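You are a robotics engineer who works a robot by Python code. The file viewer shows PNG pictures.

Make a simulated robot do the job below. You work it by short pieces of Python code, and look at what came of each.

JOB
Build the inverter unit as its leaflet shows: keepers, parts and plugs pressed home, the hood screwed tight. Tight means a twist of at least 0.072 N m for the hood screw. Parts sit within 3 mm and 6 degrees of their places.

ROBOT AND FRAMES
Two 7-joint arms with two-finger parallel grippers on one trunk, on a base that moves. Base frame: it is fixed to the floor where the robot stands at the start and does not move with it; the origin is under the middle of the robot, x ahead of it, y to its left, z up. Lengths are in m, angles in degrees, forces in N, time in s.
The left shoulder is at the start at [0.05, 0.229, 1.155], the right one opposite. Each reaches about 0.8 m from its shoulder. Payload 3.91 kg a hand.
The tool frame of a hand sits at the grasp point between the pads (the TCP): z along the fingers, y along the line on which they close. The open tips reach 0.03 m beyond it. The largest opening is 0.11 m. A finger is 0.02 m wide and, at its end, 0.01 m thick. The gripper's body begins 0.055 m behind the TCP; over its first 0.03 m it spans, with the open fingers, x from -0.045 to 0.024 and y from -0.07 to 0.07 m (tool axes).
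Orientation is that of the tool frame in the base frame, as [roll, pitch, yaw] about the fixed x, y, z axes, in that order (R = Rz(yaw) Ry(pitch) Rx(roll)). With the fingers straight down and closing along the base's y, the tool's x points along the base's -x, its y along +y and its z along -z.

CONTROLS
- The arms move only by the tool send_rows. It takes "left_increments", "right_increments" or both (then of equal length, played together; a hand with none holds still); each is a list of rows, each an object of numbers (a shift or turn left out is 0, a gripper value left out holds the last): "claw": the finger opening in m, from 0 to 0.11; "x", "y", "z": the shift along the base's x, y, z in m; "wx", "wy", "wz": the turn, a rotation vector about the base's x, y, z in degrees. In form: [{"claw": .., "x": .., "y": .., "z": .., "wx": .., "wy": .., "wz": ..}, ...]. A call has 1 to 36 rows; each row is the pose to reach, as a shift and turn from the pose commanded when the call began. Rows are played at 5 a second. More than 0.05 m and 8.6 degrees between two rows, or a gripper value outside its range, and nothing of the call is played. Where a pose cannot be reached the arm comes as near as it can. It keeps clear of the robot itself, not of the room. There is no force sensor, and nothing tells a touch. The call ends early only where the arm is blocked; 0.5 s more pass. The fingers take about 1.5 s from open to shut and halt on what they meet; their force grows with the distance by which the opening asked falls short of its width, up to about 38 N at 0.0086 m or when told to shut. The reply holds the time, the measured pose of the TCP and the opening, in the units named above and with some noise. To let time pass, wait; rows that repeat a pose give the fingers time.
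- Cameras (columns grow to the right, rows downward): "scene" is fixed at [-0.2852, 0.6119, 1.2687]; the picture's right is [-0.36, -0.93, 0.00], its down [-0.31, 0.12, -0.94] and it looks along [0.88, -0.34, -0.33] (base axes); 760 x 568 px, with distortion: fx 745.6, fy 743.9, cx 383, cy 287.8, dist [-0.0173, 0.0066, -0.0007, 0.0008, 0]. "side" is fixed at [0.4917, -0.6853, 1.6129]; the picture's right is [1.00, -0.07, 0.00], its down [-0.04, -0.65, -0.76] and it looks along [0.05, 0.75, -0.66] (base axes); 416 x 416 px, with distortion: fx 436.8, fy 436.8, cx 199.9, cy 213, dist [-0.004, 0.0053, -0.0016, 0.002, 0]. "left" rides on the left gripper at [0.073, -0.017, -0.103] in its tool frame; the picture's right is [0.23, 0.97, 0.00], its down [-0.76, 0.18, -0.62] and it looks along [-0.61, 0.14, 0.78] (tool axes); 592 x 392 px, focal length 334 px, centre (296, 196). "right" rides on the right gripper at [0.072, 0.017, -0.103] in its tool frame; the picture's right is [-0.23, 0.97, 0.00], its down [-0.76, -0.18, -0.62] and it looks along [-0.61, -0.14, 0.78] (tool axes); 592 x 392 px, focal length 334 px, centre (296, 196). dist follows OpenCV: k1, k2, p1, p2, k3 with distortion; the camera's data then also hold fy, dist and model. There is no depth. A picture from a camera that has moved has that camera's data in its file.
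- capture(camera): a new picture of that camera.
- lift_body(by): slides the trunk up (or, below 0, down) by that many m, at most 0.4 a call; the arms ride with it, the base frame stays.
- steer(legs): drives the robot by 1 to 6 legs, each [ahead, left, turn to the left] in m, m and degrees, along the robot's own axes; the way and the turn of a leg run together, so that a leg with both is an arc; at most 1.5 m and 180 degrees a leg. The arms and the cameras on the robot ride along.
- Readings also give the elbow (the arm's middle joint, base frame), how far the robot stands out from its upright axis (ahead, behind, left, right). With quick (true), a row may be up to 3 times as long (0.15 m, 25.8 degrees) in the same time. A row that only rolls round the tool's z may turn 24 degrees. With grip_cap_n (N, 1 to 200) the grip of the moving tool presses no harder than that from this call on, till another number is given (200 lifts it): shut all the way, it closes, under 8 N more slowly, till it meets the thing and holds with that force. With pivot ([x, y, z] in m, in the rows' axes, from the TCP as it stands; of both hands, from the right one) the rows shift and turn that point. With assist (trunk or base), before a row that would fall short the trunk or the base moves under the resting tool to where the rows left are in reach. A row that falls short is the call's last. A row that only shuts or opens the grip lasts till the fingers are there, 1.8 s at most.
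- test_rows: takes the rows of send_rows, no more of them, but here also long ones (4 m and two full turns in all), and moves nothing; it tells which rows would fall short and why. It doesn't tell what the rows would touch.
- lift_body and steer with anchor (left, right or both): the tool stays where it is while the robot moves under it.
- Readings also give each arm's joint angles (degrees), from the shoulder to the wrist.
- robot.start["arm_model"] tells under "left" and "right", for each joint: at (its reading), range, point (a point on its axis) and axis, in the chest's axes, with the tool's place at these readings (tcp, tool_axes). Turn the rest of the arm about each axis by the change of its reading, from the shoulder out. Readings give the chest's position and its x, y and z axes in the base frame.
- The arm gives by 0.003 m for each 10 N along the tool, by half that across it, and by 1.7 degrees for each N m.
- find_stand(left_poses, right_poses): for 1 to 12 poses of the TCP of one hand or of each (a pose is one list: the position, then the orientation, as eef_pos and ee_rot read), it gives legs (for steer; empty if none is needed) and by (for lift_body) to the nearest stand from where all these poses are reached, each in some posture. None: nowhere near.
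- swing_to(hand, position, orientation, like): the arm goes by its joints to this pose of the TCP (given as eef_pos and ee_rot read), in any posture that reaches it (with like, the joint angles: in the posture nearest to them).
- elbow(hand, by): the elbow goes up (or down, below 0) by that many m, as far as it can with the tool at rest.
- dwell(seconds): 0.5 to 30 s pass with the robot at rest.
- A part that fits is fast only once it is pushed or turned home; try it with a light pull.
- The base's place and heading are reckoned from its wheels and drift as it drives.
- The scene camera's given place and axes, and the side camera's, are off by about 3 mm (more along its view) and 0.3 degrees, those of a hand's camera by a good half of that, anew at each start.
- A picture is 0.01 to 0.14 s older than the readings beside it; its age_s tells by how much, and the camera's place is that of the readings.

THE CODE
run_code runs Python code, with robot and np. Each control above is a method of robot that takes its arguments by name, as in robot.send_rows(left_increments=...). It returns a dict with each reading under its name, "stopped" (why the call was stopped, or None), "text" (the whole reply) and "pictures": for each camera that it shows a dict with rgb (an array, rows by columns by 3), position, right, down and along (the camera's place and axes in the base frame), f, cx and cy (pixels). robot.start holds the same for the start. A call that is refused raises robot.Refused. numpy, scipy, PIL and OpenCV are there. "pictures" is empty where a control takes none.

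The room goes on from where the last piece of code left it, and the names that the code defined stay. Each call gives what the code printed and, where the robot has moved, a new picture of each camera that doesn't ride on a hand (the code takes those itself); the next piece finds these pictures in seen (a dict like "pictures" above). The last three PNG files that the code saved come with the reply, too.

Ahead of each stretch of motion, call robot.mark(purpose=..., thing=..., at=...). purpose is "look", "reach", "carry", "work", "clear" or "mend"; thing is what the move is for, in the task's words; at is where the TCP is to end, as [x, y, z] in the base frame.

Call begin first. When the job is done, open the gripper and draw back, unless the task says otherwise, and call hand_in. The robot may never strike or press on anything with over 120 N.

Request:
begin()

```text
The code runs in /workdir/runs/start0.
t: 0.0
left_eef_pos: [0.2636, 0.4019, 1.1323]
left_ee_rot: [-179.9, -0.1, -180.0]
left_grip_width: 0.1101
left_joint angles: [34.1, 119.7, -14.3, 124.0, 123.0, -94.2, 22.7]
left_elbow: [-0.0174, 0.5001, 1.2904]
right_eef_pos: [0.3064, -0.2948, 1.1028]
right_ee_rot: [-180.0, 0.1, -179.9]
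right_grip_width: 0.1099
right_joint angles: [-12.7, 113.5, 34.2, 129.1, -59.7, 90.2, -131.2]
right_elbow: [0.096, -0.5106, 1.2813]
trunk travel left (down, up): [-0.375, 0.128]
robot x, y, heading: [0.0004, -0.001, -0.1]
stands out: [0.354, 0.295, 0.572, 0.581]
chest position: [-0.0001, -0.0005, 1.1548]
chest axes: [[1.0, 0.0, 0.0], [0.0, 1.0, 0.0], [0.0, 0.0, 1.0]]
at 0 s; pictures: scene, side
```

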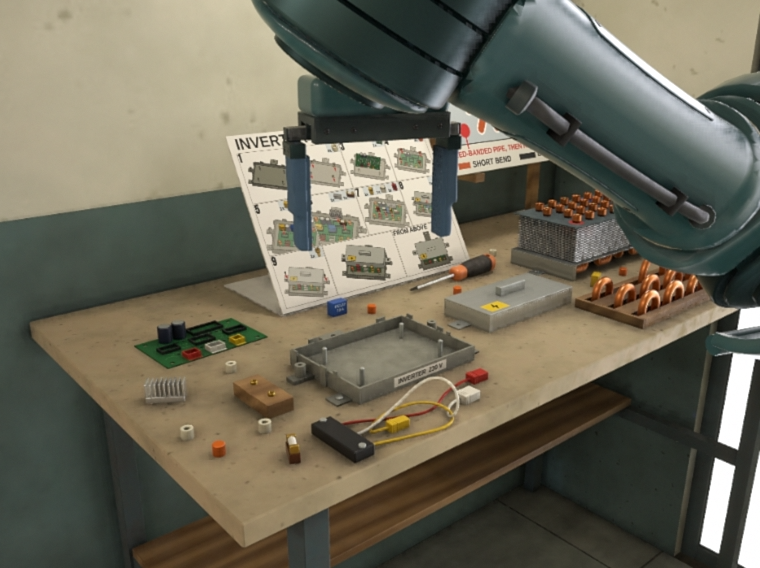

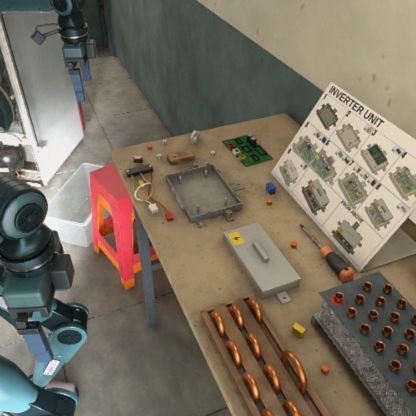

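```python
from PIL import Image
import cv2, json
print(robot.start.keys())
print(json.dumps(robot.start['arm_model']))
P={}
for c in ['scene','side','left','right']:
    r=robot.capture(camera=c)
    P[c]=r['pictures'][c]
    print(c,{k:v for k,v in P[c].items() if k!='rgb'})
Image.fromarray(P['left']['rgb']).resize((1184,784),Image.LANCZOS).save('l.png')
Image.fromarray(P['right']['rgb']).resize((1184,784),Image.LANCZOS).save('r.png')
Image.fromarray(P['scene']['rgb']).crop((200,110,500,330)).resize((1500,1100),Image.LANCZOS).save('s.png')
```

```text
dict_keys(['stopped', 'text', 't', 'left_eef_pos', 'left_ee_rot', 'left_grip_width', 'left_joint angles', 'left_elbow', 'right_eef_pos', 'right_ee_rot', 'right_grip_width', 'right_joint angles', 'right_elbow', 'trunk travel left (down, up)', 'robot x, y, heading', 'stands out', 'chest position', 'chest axes', 'pictures', 'arm_model'])
{"left": {"at": [34.07, 119.67, -14.34, 123.99, 123.03, -94.19, 22.66], "range": [[-66.0, 170.0], [-23.0, 147.0], [-147.0, 147.0], [2.0, 144.0], [-164.0, 164.0], [-115.0, 115.0], [-172.0, 172.0]], "point": [[0.05, 0.1646, 0.0], [0.05, 0.229, 0.0], [0.0242, 0.3098, 0.0381], [-0.0175, 0.5008, 0.1344], [0.0766, 0.4797, 0.1523], [0.2643, 0.4014, 0.1672], [0.2643, 0.4014, 0.1122]], "axis": [[0.0, -1.0, 0.0], [0.8283, 0.0, 0.5603], [0.2773, -0.8689, -0.41], [0.2666, 0.4795, -0.8361], [-0.9204, 0.3841, -0.0731], [-0.3851, -0.9229, -0.0001], [-0.0002, 0.0, 1.0]], "slides": [false, false, false, false, false, false, false], "tcp": [0.2644, 0.4014, -0.0228], "tool_axes": [[-1.0, -0.0001, -0.0002], [-0.0001, 1.0, 0.0], [0.0002, 0.0, -1.0]]}, "right": {"at": [-12.68, 113.52, 34.2, 129.12, -59.69, 90.21, -131.18], "range": [[-66.0, 170.0], [-23.0, 147.0], [-147.0, 147.0], [2.0, 144.0], [-164.0, 164.0], [-115.0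, 115.0], [-172.0, 172.0]], "point": [[0.05, -0.1646, 0.0], [0.05, -0.229, 0.0], [0.0581, -0.3143, 0.0362], [0.0956, -0.5088, 0.1271], [0.1717, -0.4479, 0.1376], [0.3061, -0.2944, 0.1383], [0.3061, -0.2944, 0.0833]], "axis": [[0.0, -1.0, 0.0], [-0.9756, 0.0, 0.2195], [0.0876, -0.9169, 0.3893], [-0.3819, 0.33, 0.8633], [0.6585, 0.7525, 0.0036], [-0.7525, 0.6585, -0.0001], [0.0001, -0.0001, -1.0]], "slides": [false, false, false, false, false, false, false], "tcp": [0.3061, -0.2944, -0.0517], "tool_axes": [[-1.0, 0.0001, -0.0001], [0.0001, 1.0, -0.0001], [0.0001, -0.0001, -1.0]]}}
scene {'position': array([-0.2852,  0.6119,  1.2687]), 'right': array([-0.3628, -0.9319,  0.    ]), 'down': array([-0.3075,  0.1197, -0.944 ]), 'along': array([ 0.8796, -0.3425, -0.33  ]), 'f': 745.6, 'cx': 383.0, 'cy': 287.8, 'fy': 743.9, 'dist': array([-0.0173,  0.0066, -0.0007,  0.0008,  0.    ]), 'model': 'radial', 'age_s': 0.12}
side {'position': array([ 0.4917, -0.6853,  1.6129]), 'right': array([ 0.9977, -0.0673,  0.    ]), 'down': array([-0.0441, -0.6538, -0.7554]), 'along': array([ 0.0508,  0.7537, -0.6553]), 'f': 436.8, 'cx': 199.9, 'cy': 213.0, 'fy': 436.8, 'dist': array([-0.004 ,  0.0053, -0.0016,  0.002 ,  0.    ]), 'model': 'radial', 'age_s': 0.074}
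left {'position': array([0.1929, 0.3847, 1.2354]), 'right': array([-2.266e-01,  9.740e-01, -2.000e-04]), 'down': array([0.7615, 0.1772, 0.6234]), 'along': array([ 0.6072,  0.141 , -0.7818]), 'f': 333.8, 'cx': 296.0, 'cy': 196.0, 'age_s': 0.036}
right {'position': array([ 0.2341, -0.2777,  1.2074]), 'right': array([2.267e-01, 9.739e-01, 3.000e-04]), 'down': array([ 0.7622, -0.1776,  0.6225]), 'along': array([ 0.6064, -0.1408, -0.7827]), 'f': 333.8, 'cx': 296.0, 'cy': 196.0, 'age_s': 0.016}
at 0 s; pictures: l.png, r.png, s.png
```

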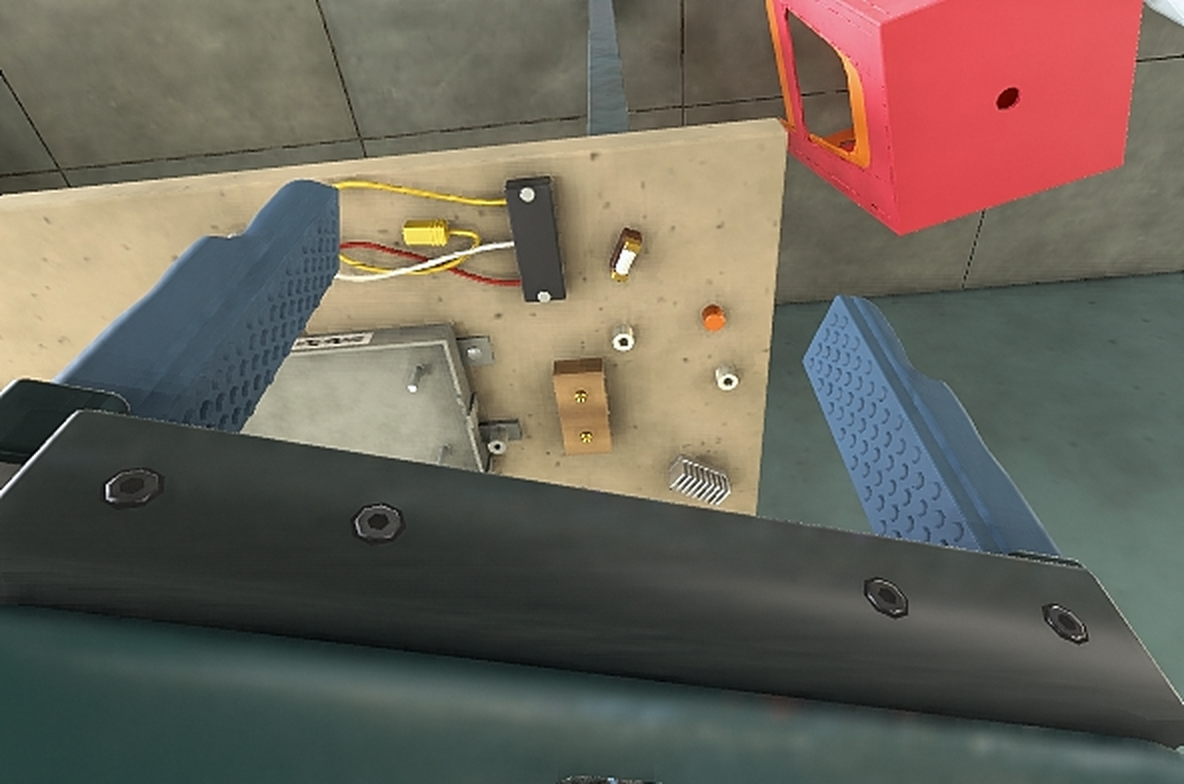

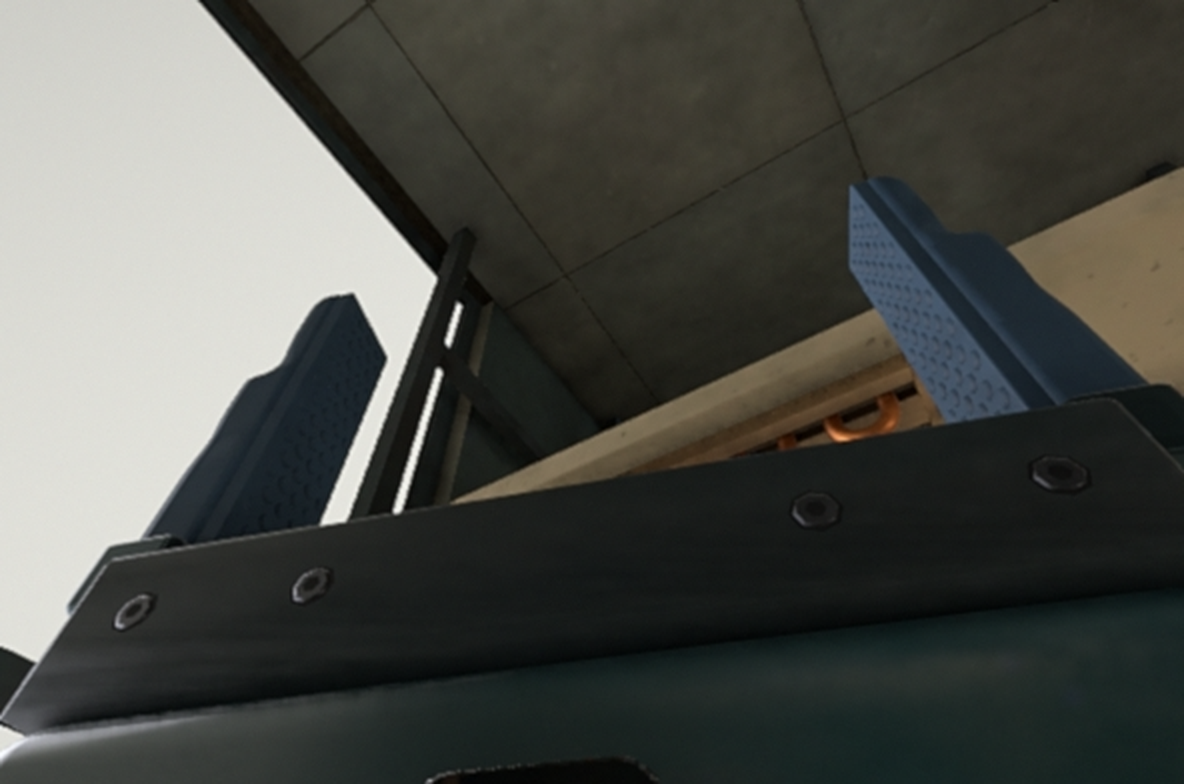

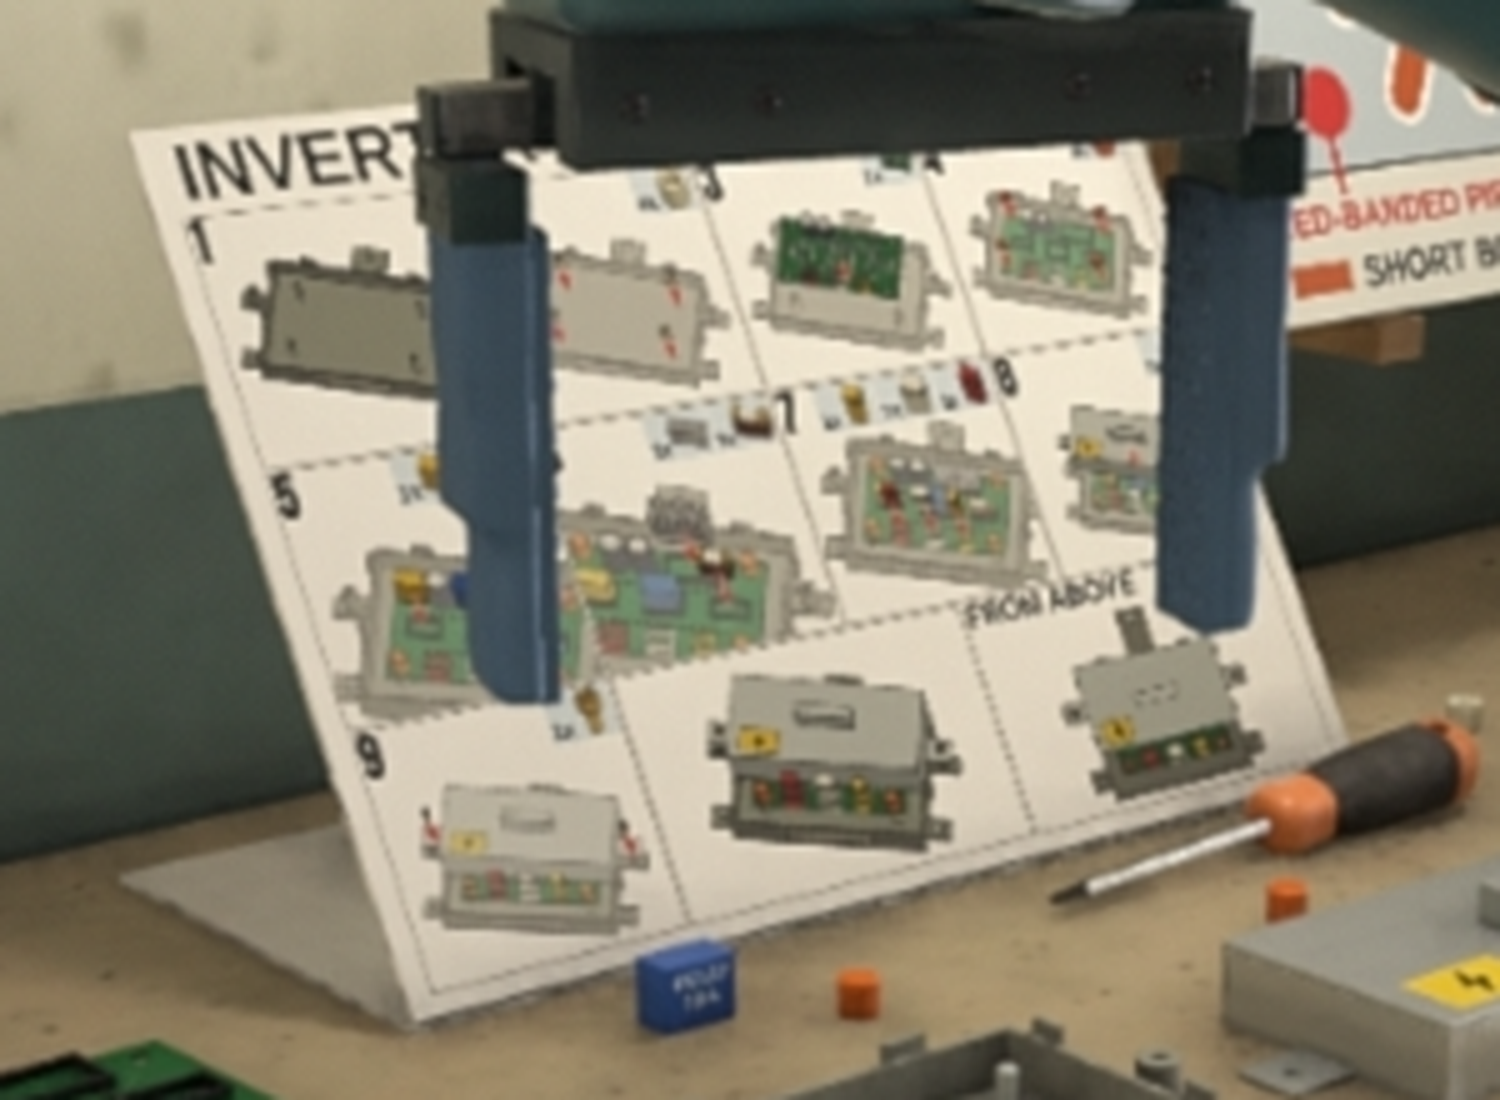

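```python
from scipy.spatial.transform import Rotation as Rot
def cap(c,n=1):
    acc=None
    for i in range(n):
        r=robot.capture(camera=c); p=r['pictures'][c]
        a=p['rgb'].astype(float)
        acc=a if acc is None else acc+a
    p=dict(p); p['rgb']=np.clip(acc/n+0.5,0,255).astype(np.uint8); p['r']={k:v for k,v in r.items() if k not in('pictures','text')}
    return p
def Kd(p):
    K=np.array([[p['f'],0,p['cx']],[0,p.get('fy',p['f']),p['cy']],[0,0,1.]])
    return K,np.array(p.get('dist',np.zeros(5)),float)
def Rc(p):
    M=np.array([p['right'],p['down'],p['along']],float).T
    U,S,Vt=np.linalg.svd(M); return U@Vt
def ray(p,u,v):
    K,d=Kd(p)
    x=cv2.undistortPoints(np.array([[[u,v]]],float),K,d)[0,0]
    r=Rc(p)@np.array([x[0],x[1],1.]); return np.array(p['position'],float),r/np.linalg.norm(r)
def proj(p,X):
    K,d=Kd(p); X=np.atleast_2d(np.array(X,float))
    Y=(X-p['position'])@Rc(p)
    uv,_=cv2.projectPoints(Y,np.zeros(3),np.zeros(3),K,d)
    return uv[:,0,:].squeeze()
def onz(p,u,v,z):
    o,r=ray(p,u,v); return o+r*(z-o[2])/r[2]
def tri(*obs):
    A=np.zeros((3,3));b=np.zeros(3);rs=[]
    for p,u,v in obs:
        o,r=ray(p,u,v); M=np.eye(3)-np.outer(r,r); A+=M;b+=M@o;rs.append((o,M))
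    X=np.linalg.solve(A,b)
    return X,[round(float(np.linalg.norm(M@(X-o)))*1000,1) for o,M in rs]
from PIL import ImageDraw, ImageFont
def zoom(p,box,s,name,marks=None,grid=None,gain=1.0,rot=False):
    a=p['rgb'] if isinstance(p,dict) else p
    if gain!=1: a=np.clip(a.astype(float)*gain,0,255).astype(np.uint8)
    x0,y0,x1,y1=box
    im=Image.fromarray(a).crop(box).resize((int((x1-x0)*s),int((y1-y0)*s)),Image.BICUBIC)
    d=ImageDraw.Draw(im)
    if grid is None: grid=10 if s>=6 else 20 if s>=3 else 50
    if grid:
        for x in range((x0//grid+1)*grid,x1,grid):
            X=(x-x0+0.5)*s; d.line([(X,0),(X,8)],fill=(255,255,0)); d.text((X-8,9),str(x),fill=(255,255,0))
        for y in range((y0//grid+1)*grid,y1,grid):
            Y=(y-y0+0.5)*s; d.line([(0,Y),(8,Y)],fill=(255,255,0)); d.text((10,Y-5),str(y),fill=(255,255,0))
    if marks is not None:
        for m in np.atleast_2d(marks):
            X=(m[0]-x0+0.5)*s;Y=(m[1]-y0+0.5)*s
            d.line([(X-4,Y),(X+4,Y)],fill=(255,0,255)); d.line([(X,Y-4),(X,Y+4)],fill=(255,0,255))
    if rot: im=im.rotate(180)
    im.save(name); return im
np.set_printoptions(precision=4,suppress=True,linewidth=150)
S0=cap('scene',8); D0=cap('side',8); L0=cap('left',8)
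print(S0['r']['t'])
zoom(S0,(120,290,400,480),5,'a.png')
zoom(S0,(360,230,680,430),4.5,'b.png')
zoom(D0,(100,70,416,416),4,'c.png')
```

```text
Traceback (most recent call last):
  File "code2", line 55, in <module>
    print(S0['r']['t'])
          ~~~~~~~^^^^^
KeyError: 't'
at 0 s; pictures: none, as the robot has not moved
```

```python
print(S0['r'])
zoom(S0,(120,290,400,480),5,'a.png')
zoom(S0,(360,230,680,430),4.5,'b.png')
zoom(D0,(100,70,416,416),4,'c.png')
```

```text
{'stopped': None, 'taken': ''}
at 0 s; pictures: a.png, b.png, c.png
```

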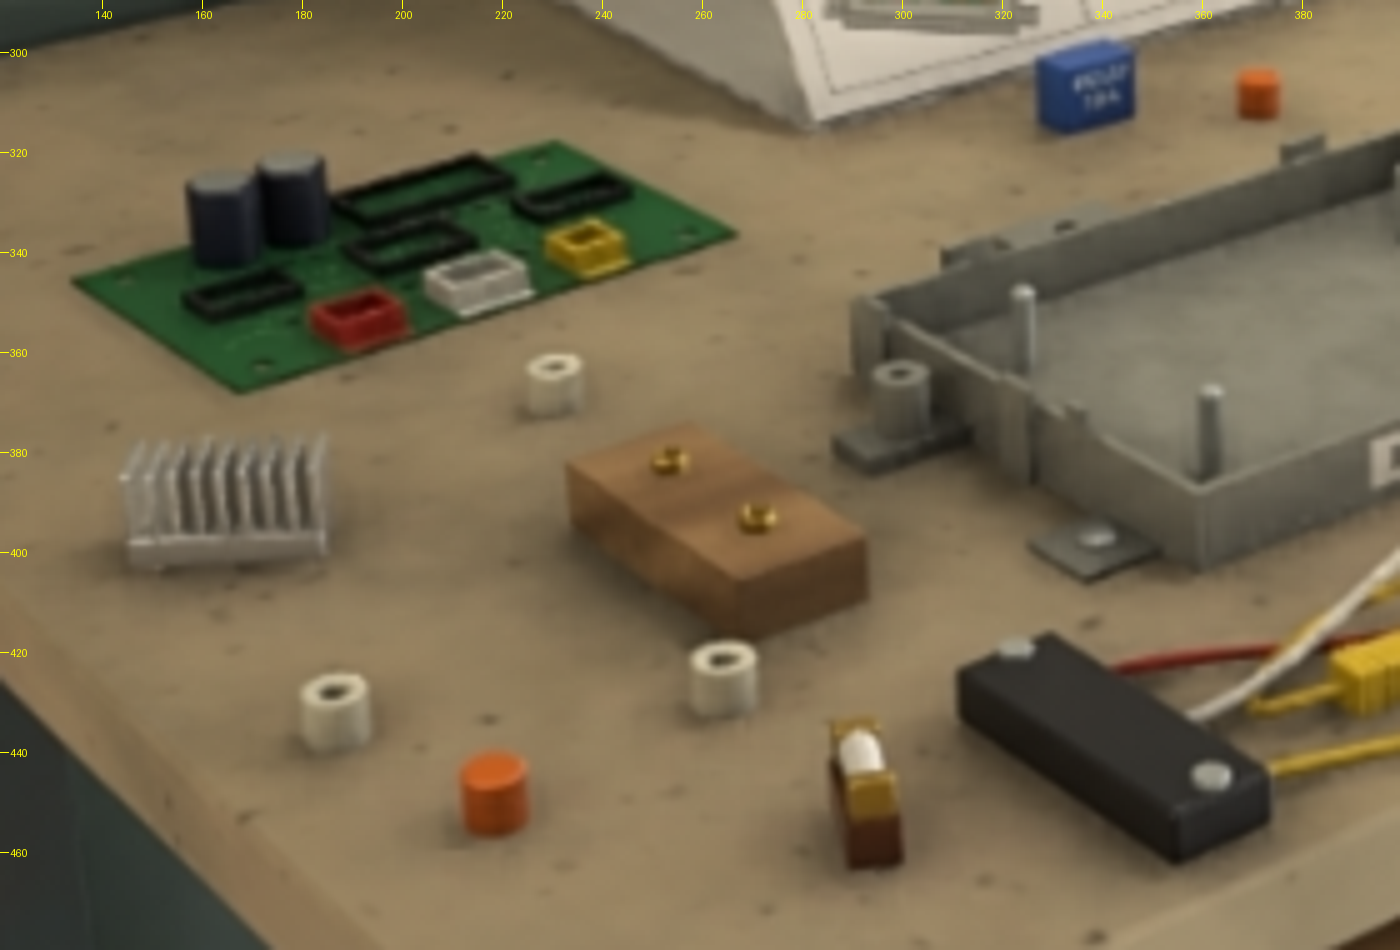

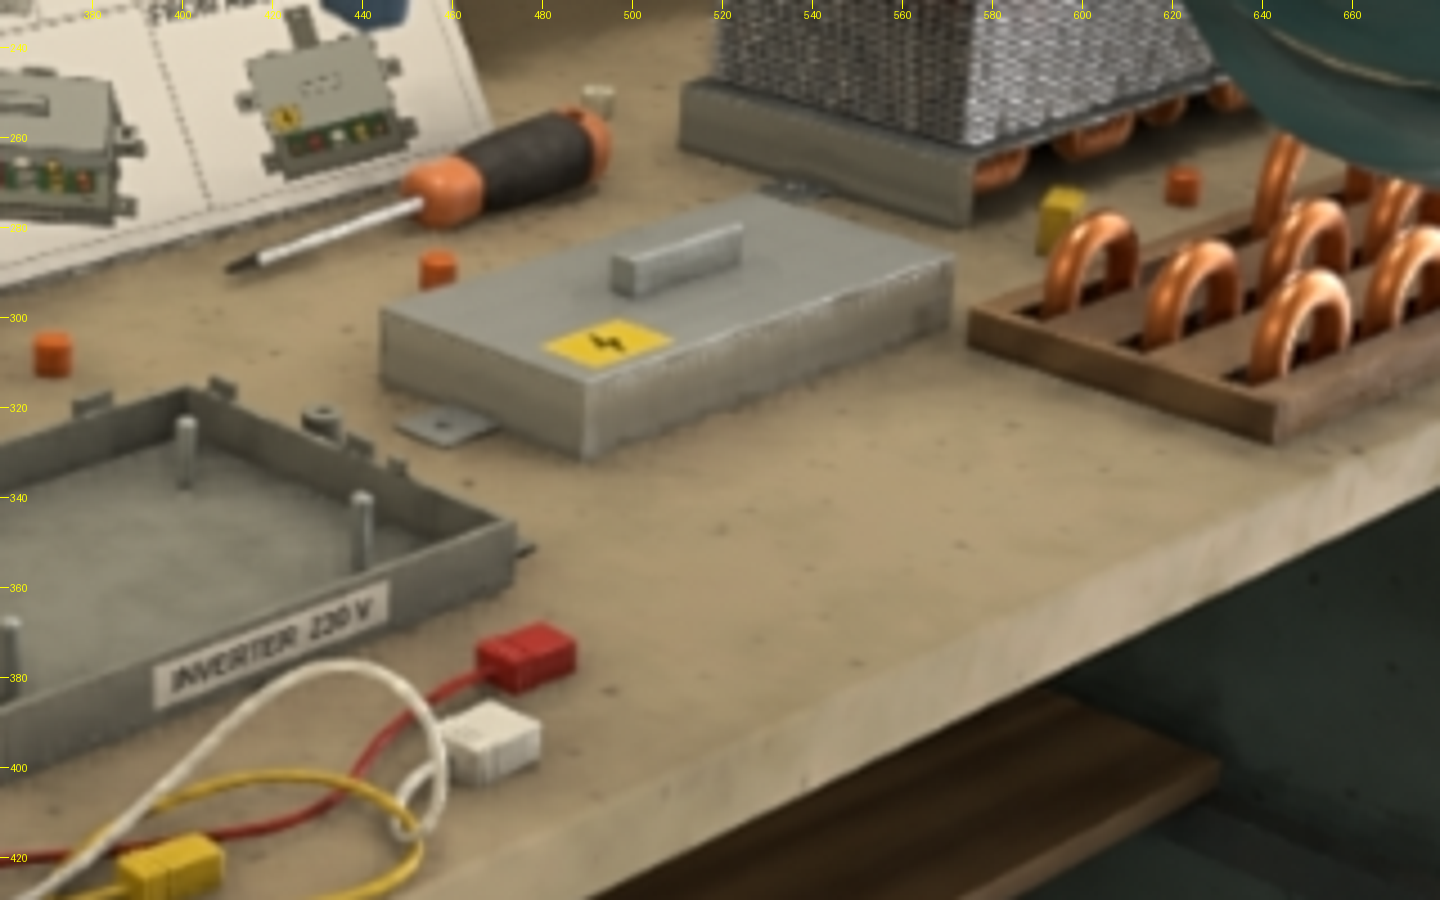

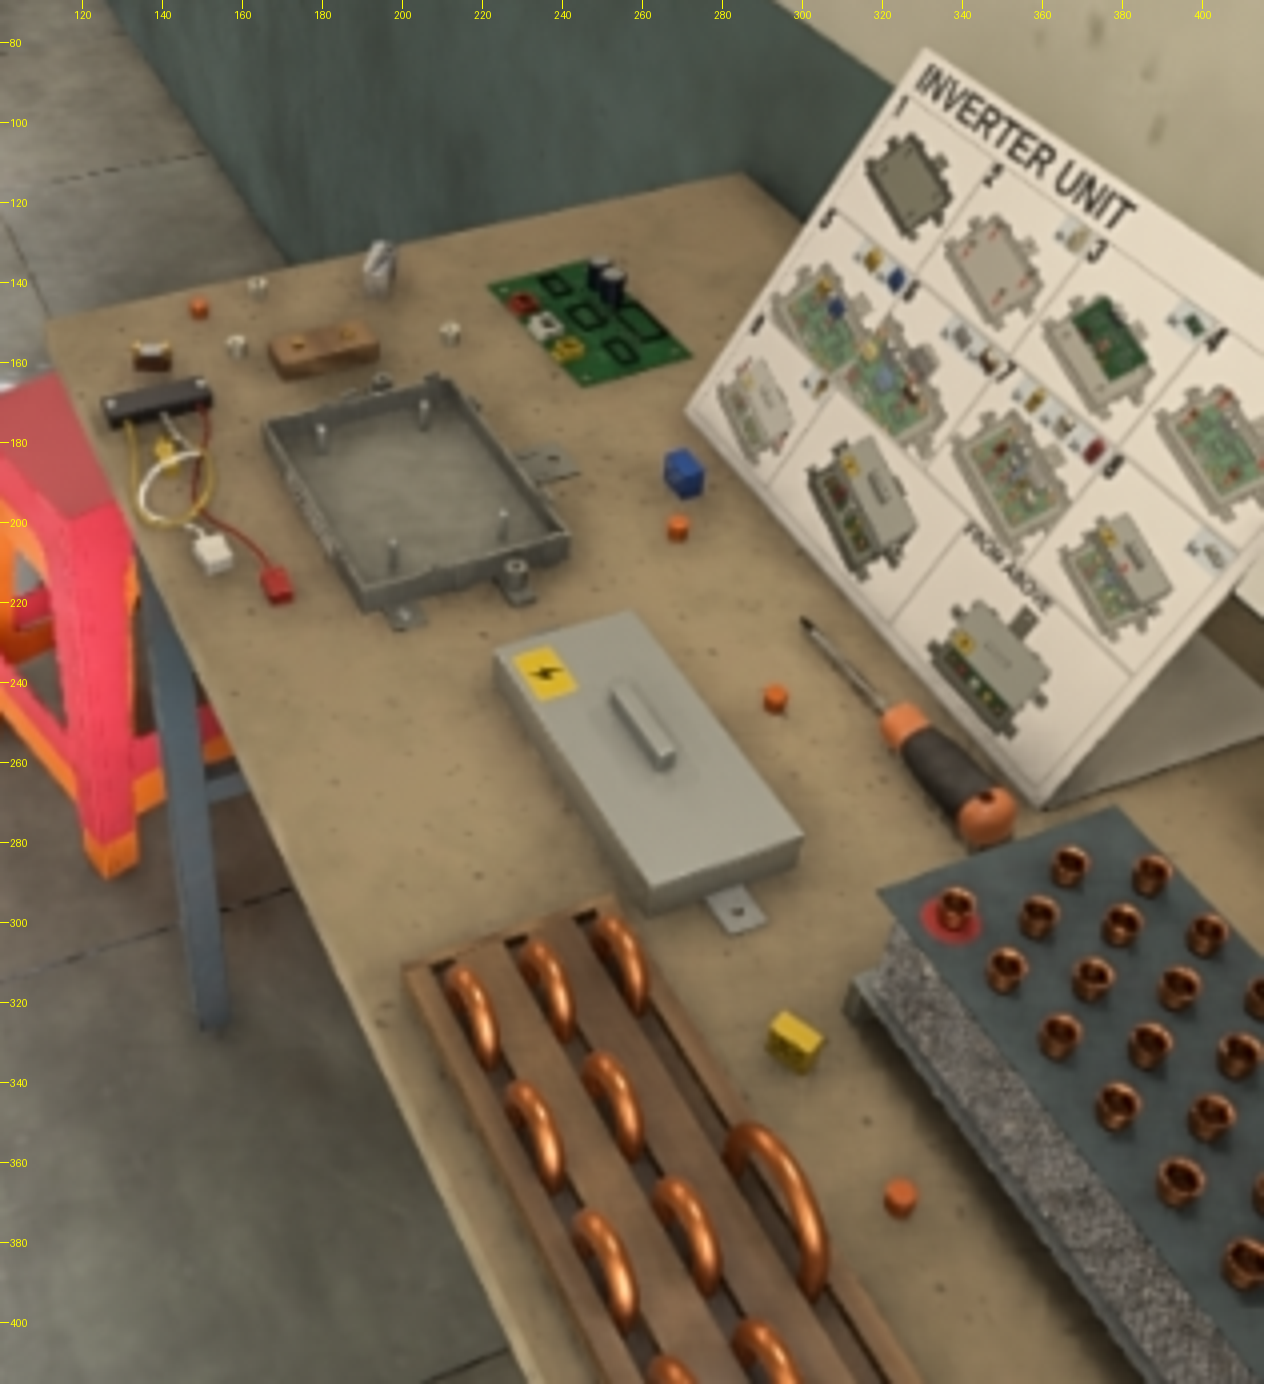

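```python
def za(x,y): return (120+x/5-0.5,290+y/5-0.5)
def zb(x,y): return (360+x/4.5-0.5,230+y/4.5-0.5)
def zc(x,y): return (100+x/4-0.5,70+y/4-0.5)
pairs={'keepA':(za(494,770),zc(199,304)),'sp1':(za(335,690),zc(258,285)),'sp2':(za(724,658),zc(237,343)),'sp3':(za(555,365),zc(450,329)),
'keepB':(zb(53,340),zc(678,524)),'keepC':(zb(438,259),zc(775,694)),'keepD':(zb(1183,174),zc(900,1192)),
'pinFL':(za(1212,390),zc(321,428)),'pinBL':(za(1023,290),zc(424,401)),'pinBR':(zb(186,422),zc(503,514)),'pinFR':(zb(362,497),zc(393,543)),
'brdFL':(za(241,393),zc(487,286)),'brdFR':(za(739,234),zc(582,386)),'brdBR':(za(556,141),zc(692,355)),
'leafBL':(za(812,125),zc(686,411)),'leafTL':((226.5,136),zc(924,47)),'tip':(zb(226,269),zc(803,621)),
'hoodFL':(zb(588,378),zc(495,654)),'hoodFR':(zb(954,259),zc(649,889)),'hoodBR':(zb(760,195),zc(803,836)),'hoodBL':(zb(380,310),zc(630,612)),
'tblcorner':((245,528),zc(47,325)),'tblcorner2':((30,322),zc(745,173)),'bossR':(zb(322,412),zc(516,566)),'bossL':(za(901,373),zc(381,380))}
G={}
for k,(a,b) in pairs.items():
    X,e=tri((S0,*a),(D0,*b)); G[k]=X; print(k,X,e)
```

```text
keepA [0.4105 0.5253 0.8577] [0.7, 0.7]
sp1 [0.4578 0.5519 0.8569] [0.6, 0.6]
sp2 [0.4413 0.4693 0.8564] [1.1, 1.1]
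sp3 [0.6084 0.4765 0.8567] [0.6, 0.6]
keepB [0.7443 0.2295 0.8542] [2.1, 2.1]
keepC [0.7741 0.0639 0.8532] [2.8, 2.8]
keepD [ 0.7591 -0.2668  0.8519] [4.6, 4.6]
pinFL [0.5028 0.3323 0.8713] [1.0, 1.0]
pinBL [0.5785 0.3584 0.8719] [0.2, 0.2]
pinBR [0.6231 0.2297 0.8692] [1.8, 1.8]
pinFR [0.5471 0.204  0.8696] [2.2, 2.2]
brdFL [0.6457 0.5535 0.8461] [0.3, 0.3]
brdFR [0.7036 0.4068 0.8458] [0.2, 0.2]
brdBR [0.7955 0.4429 0.8459] [0.4, 0.4]
leafBL [0.7761 0.3669 0.8476] [0.4, 0.4]
leafTL [0.9175 0.4104 1.1077] [1.0, 1.0]
tip [0.8097 0.1351 0.8467] [2.6, 2.6]
hoodFL [0.6042 0.0943 0.8704] [3.9, 3.9]
hoodFR [ 0.6681 -0.0916  0.8673] [4.0, 4.0]
hoodBR [ 0.7577 -0.0637  0.869 ] [2.0, 2.0]
hoodBL [0.6932 0.1274 0.8689] [2.7, 2.7]
tblcorner [0.286  0.5247 0.8416] [1.4, 1.4]
tblcorner2 [0.9006 0.7338 0.8429] [1.2, 1.2]
bossR [0.6264 0.1808 0.8644] [1.7, 1.7]
bossL [0.55   0.3985 0.8659] [1.7, 1.7]
at 0 s; pictures: none, as the robot has not moved
```

```python
S0=cap('scene',16); D0=cap('side',16)
BR,e=tri((S0,*zb(495,135)),(D0,*zc(1040,806))); print(BR,e)
BRz=onz(D0,*zc(1040,806),0.845);print(BRz)
BL=G['leafBL'];TL=G['leafTL']
def rect(p,O,U,V,W,H):
    uu,vv=np.meshgrid(np.linspace(0,1,W),np.linspace(0,1,H))
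    X=O+uu[...,None]*U+vv[...,None]*V
    uv=proj(p,X.reshape(-1,3)).reshape(H,W,2).astype(np.float32)
    return cv2.remap(p['rgb'],uv[...,0],uv[...,1],cv2.INTER_LANCZOS4)
U=BRz-BL;V=BL-TL;print(np.linalg.norm(U),np.linalg.norm(V))
Image.fromarray(rect(S0,TL,U,V,1500,1250)).save('a.png')
Image.fromarray(rect(D0,TL,U,V,1500,1250)).save('b.png')
```

```text
[ 0.9088 -0.032   0.8507] [5.1, 5.1]
[ 0.9073 -0.0327  0.845 ]
0.4205947516529977 0.29930963061088456
at 0 s; pictures: a.png, b.png
```

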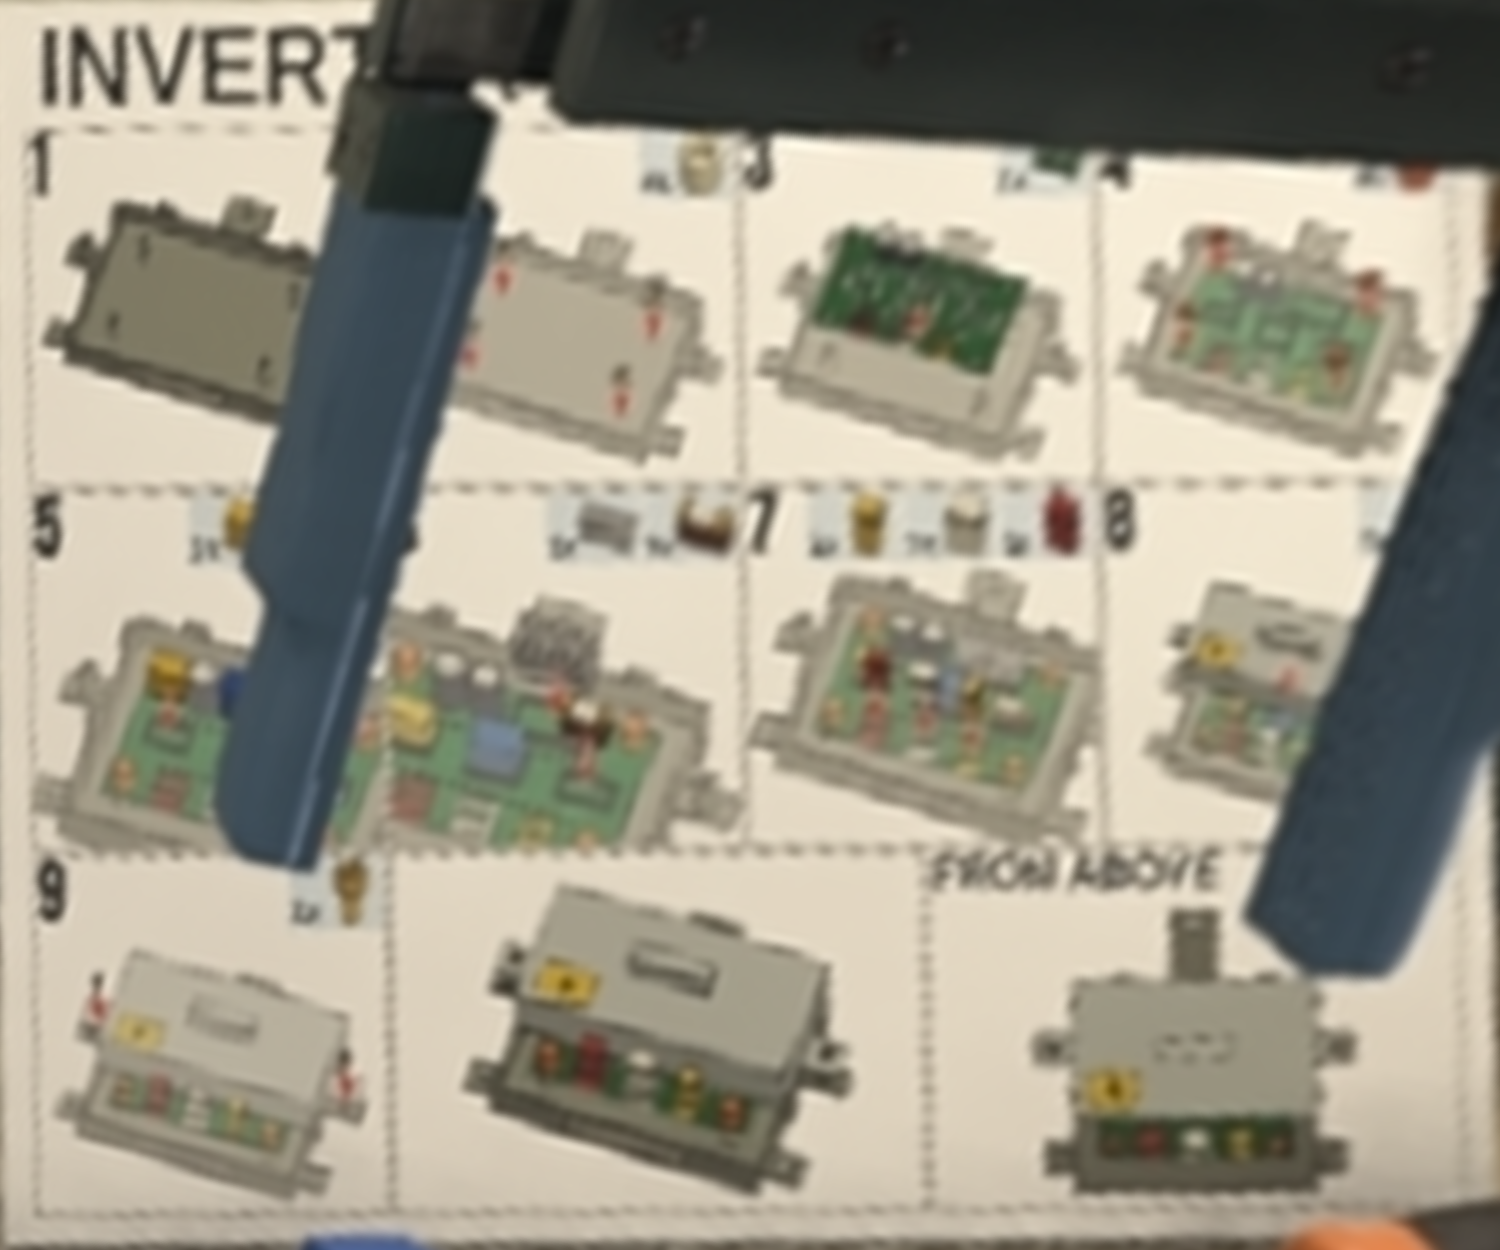

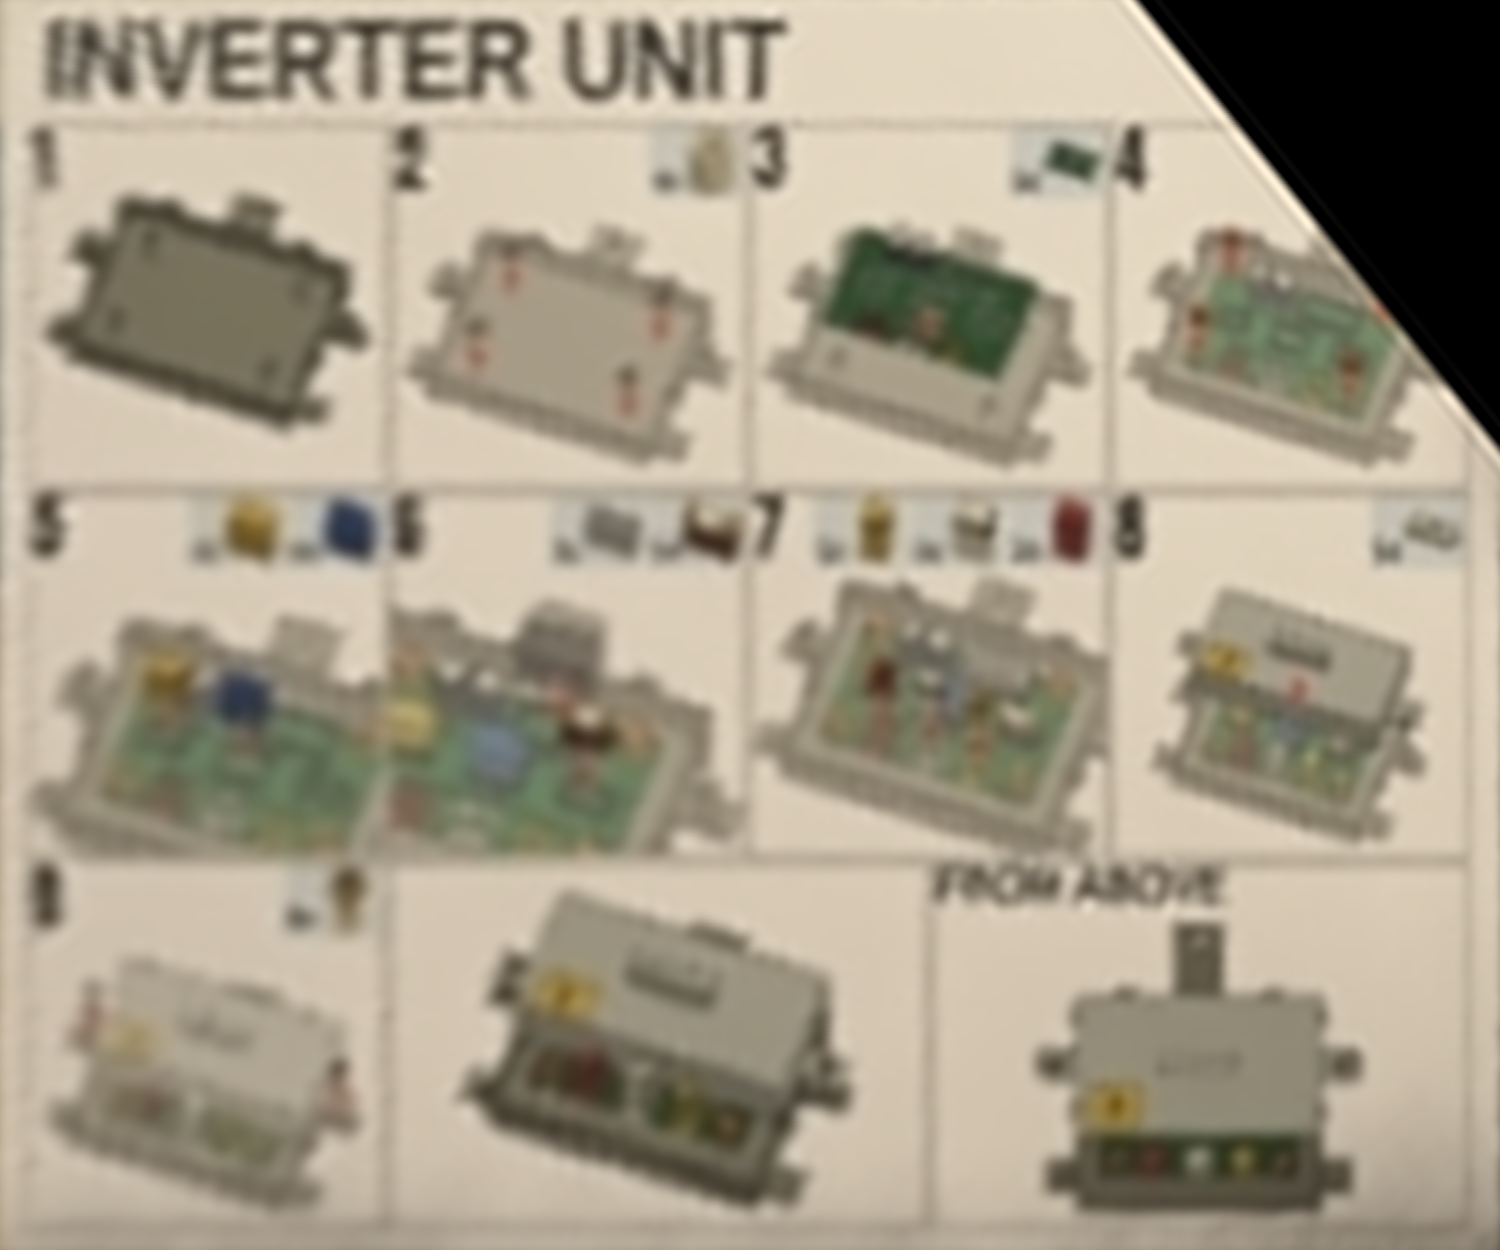

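```python
zoom(D0,(0,150,260,416),4.5,'a.png',gain=1.3)
zoom(S0,(100,330,760,568),2.2,'b.png',gain=2.0)
zoom(L0,(140,70,400,270),5.5,'c.png')
print('sp4',onz(S0,*zb(598,92),0.855))
print('ycap',tri((S0,*zb(1062,194)),(D0,*zc(795,1031))))
print('leg',onz(D0,*zc(212,1030),0.0))
print('edge',onz(D0,*zc(530,1384),0.844),onz(D0,*zc(47,325),0.844))
```

```text
sp4 [ 0.9503 -0.1001  0.855 ]
ycap (array([ 0.7271, -0.1827,  0.8631]), [4.4, 4.4])
leg [0.3606 0.4306 0.    ]
edge [ 0.5707 -0.3454  0.844 ] [0.2872 0.5229 0.844 ]
at 0 s; pictures: a.png, b.png, c.png
```

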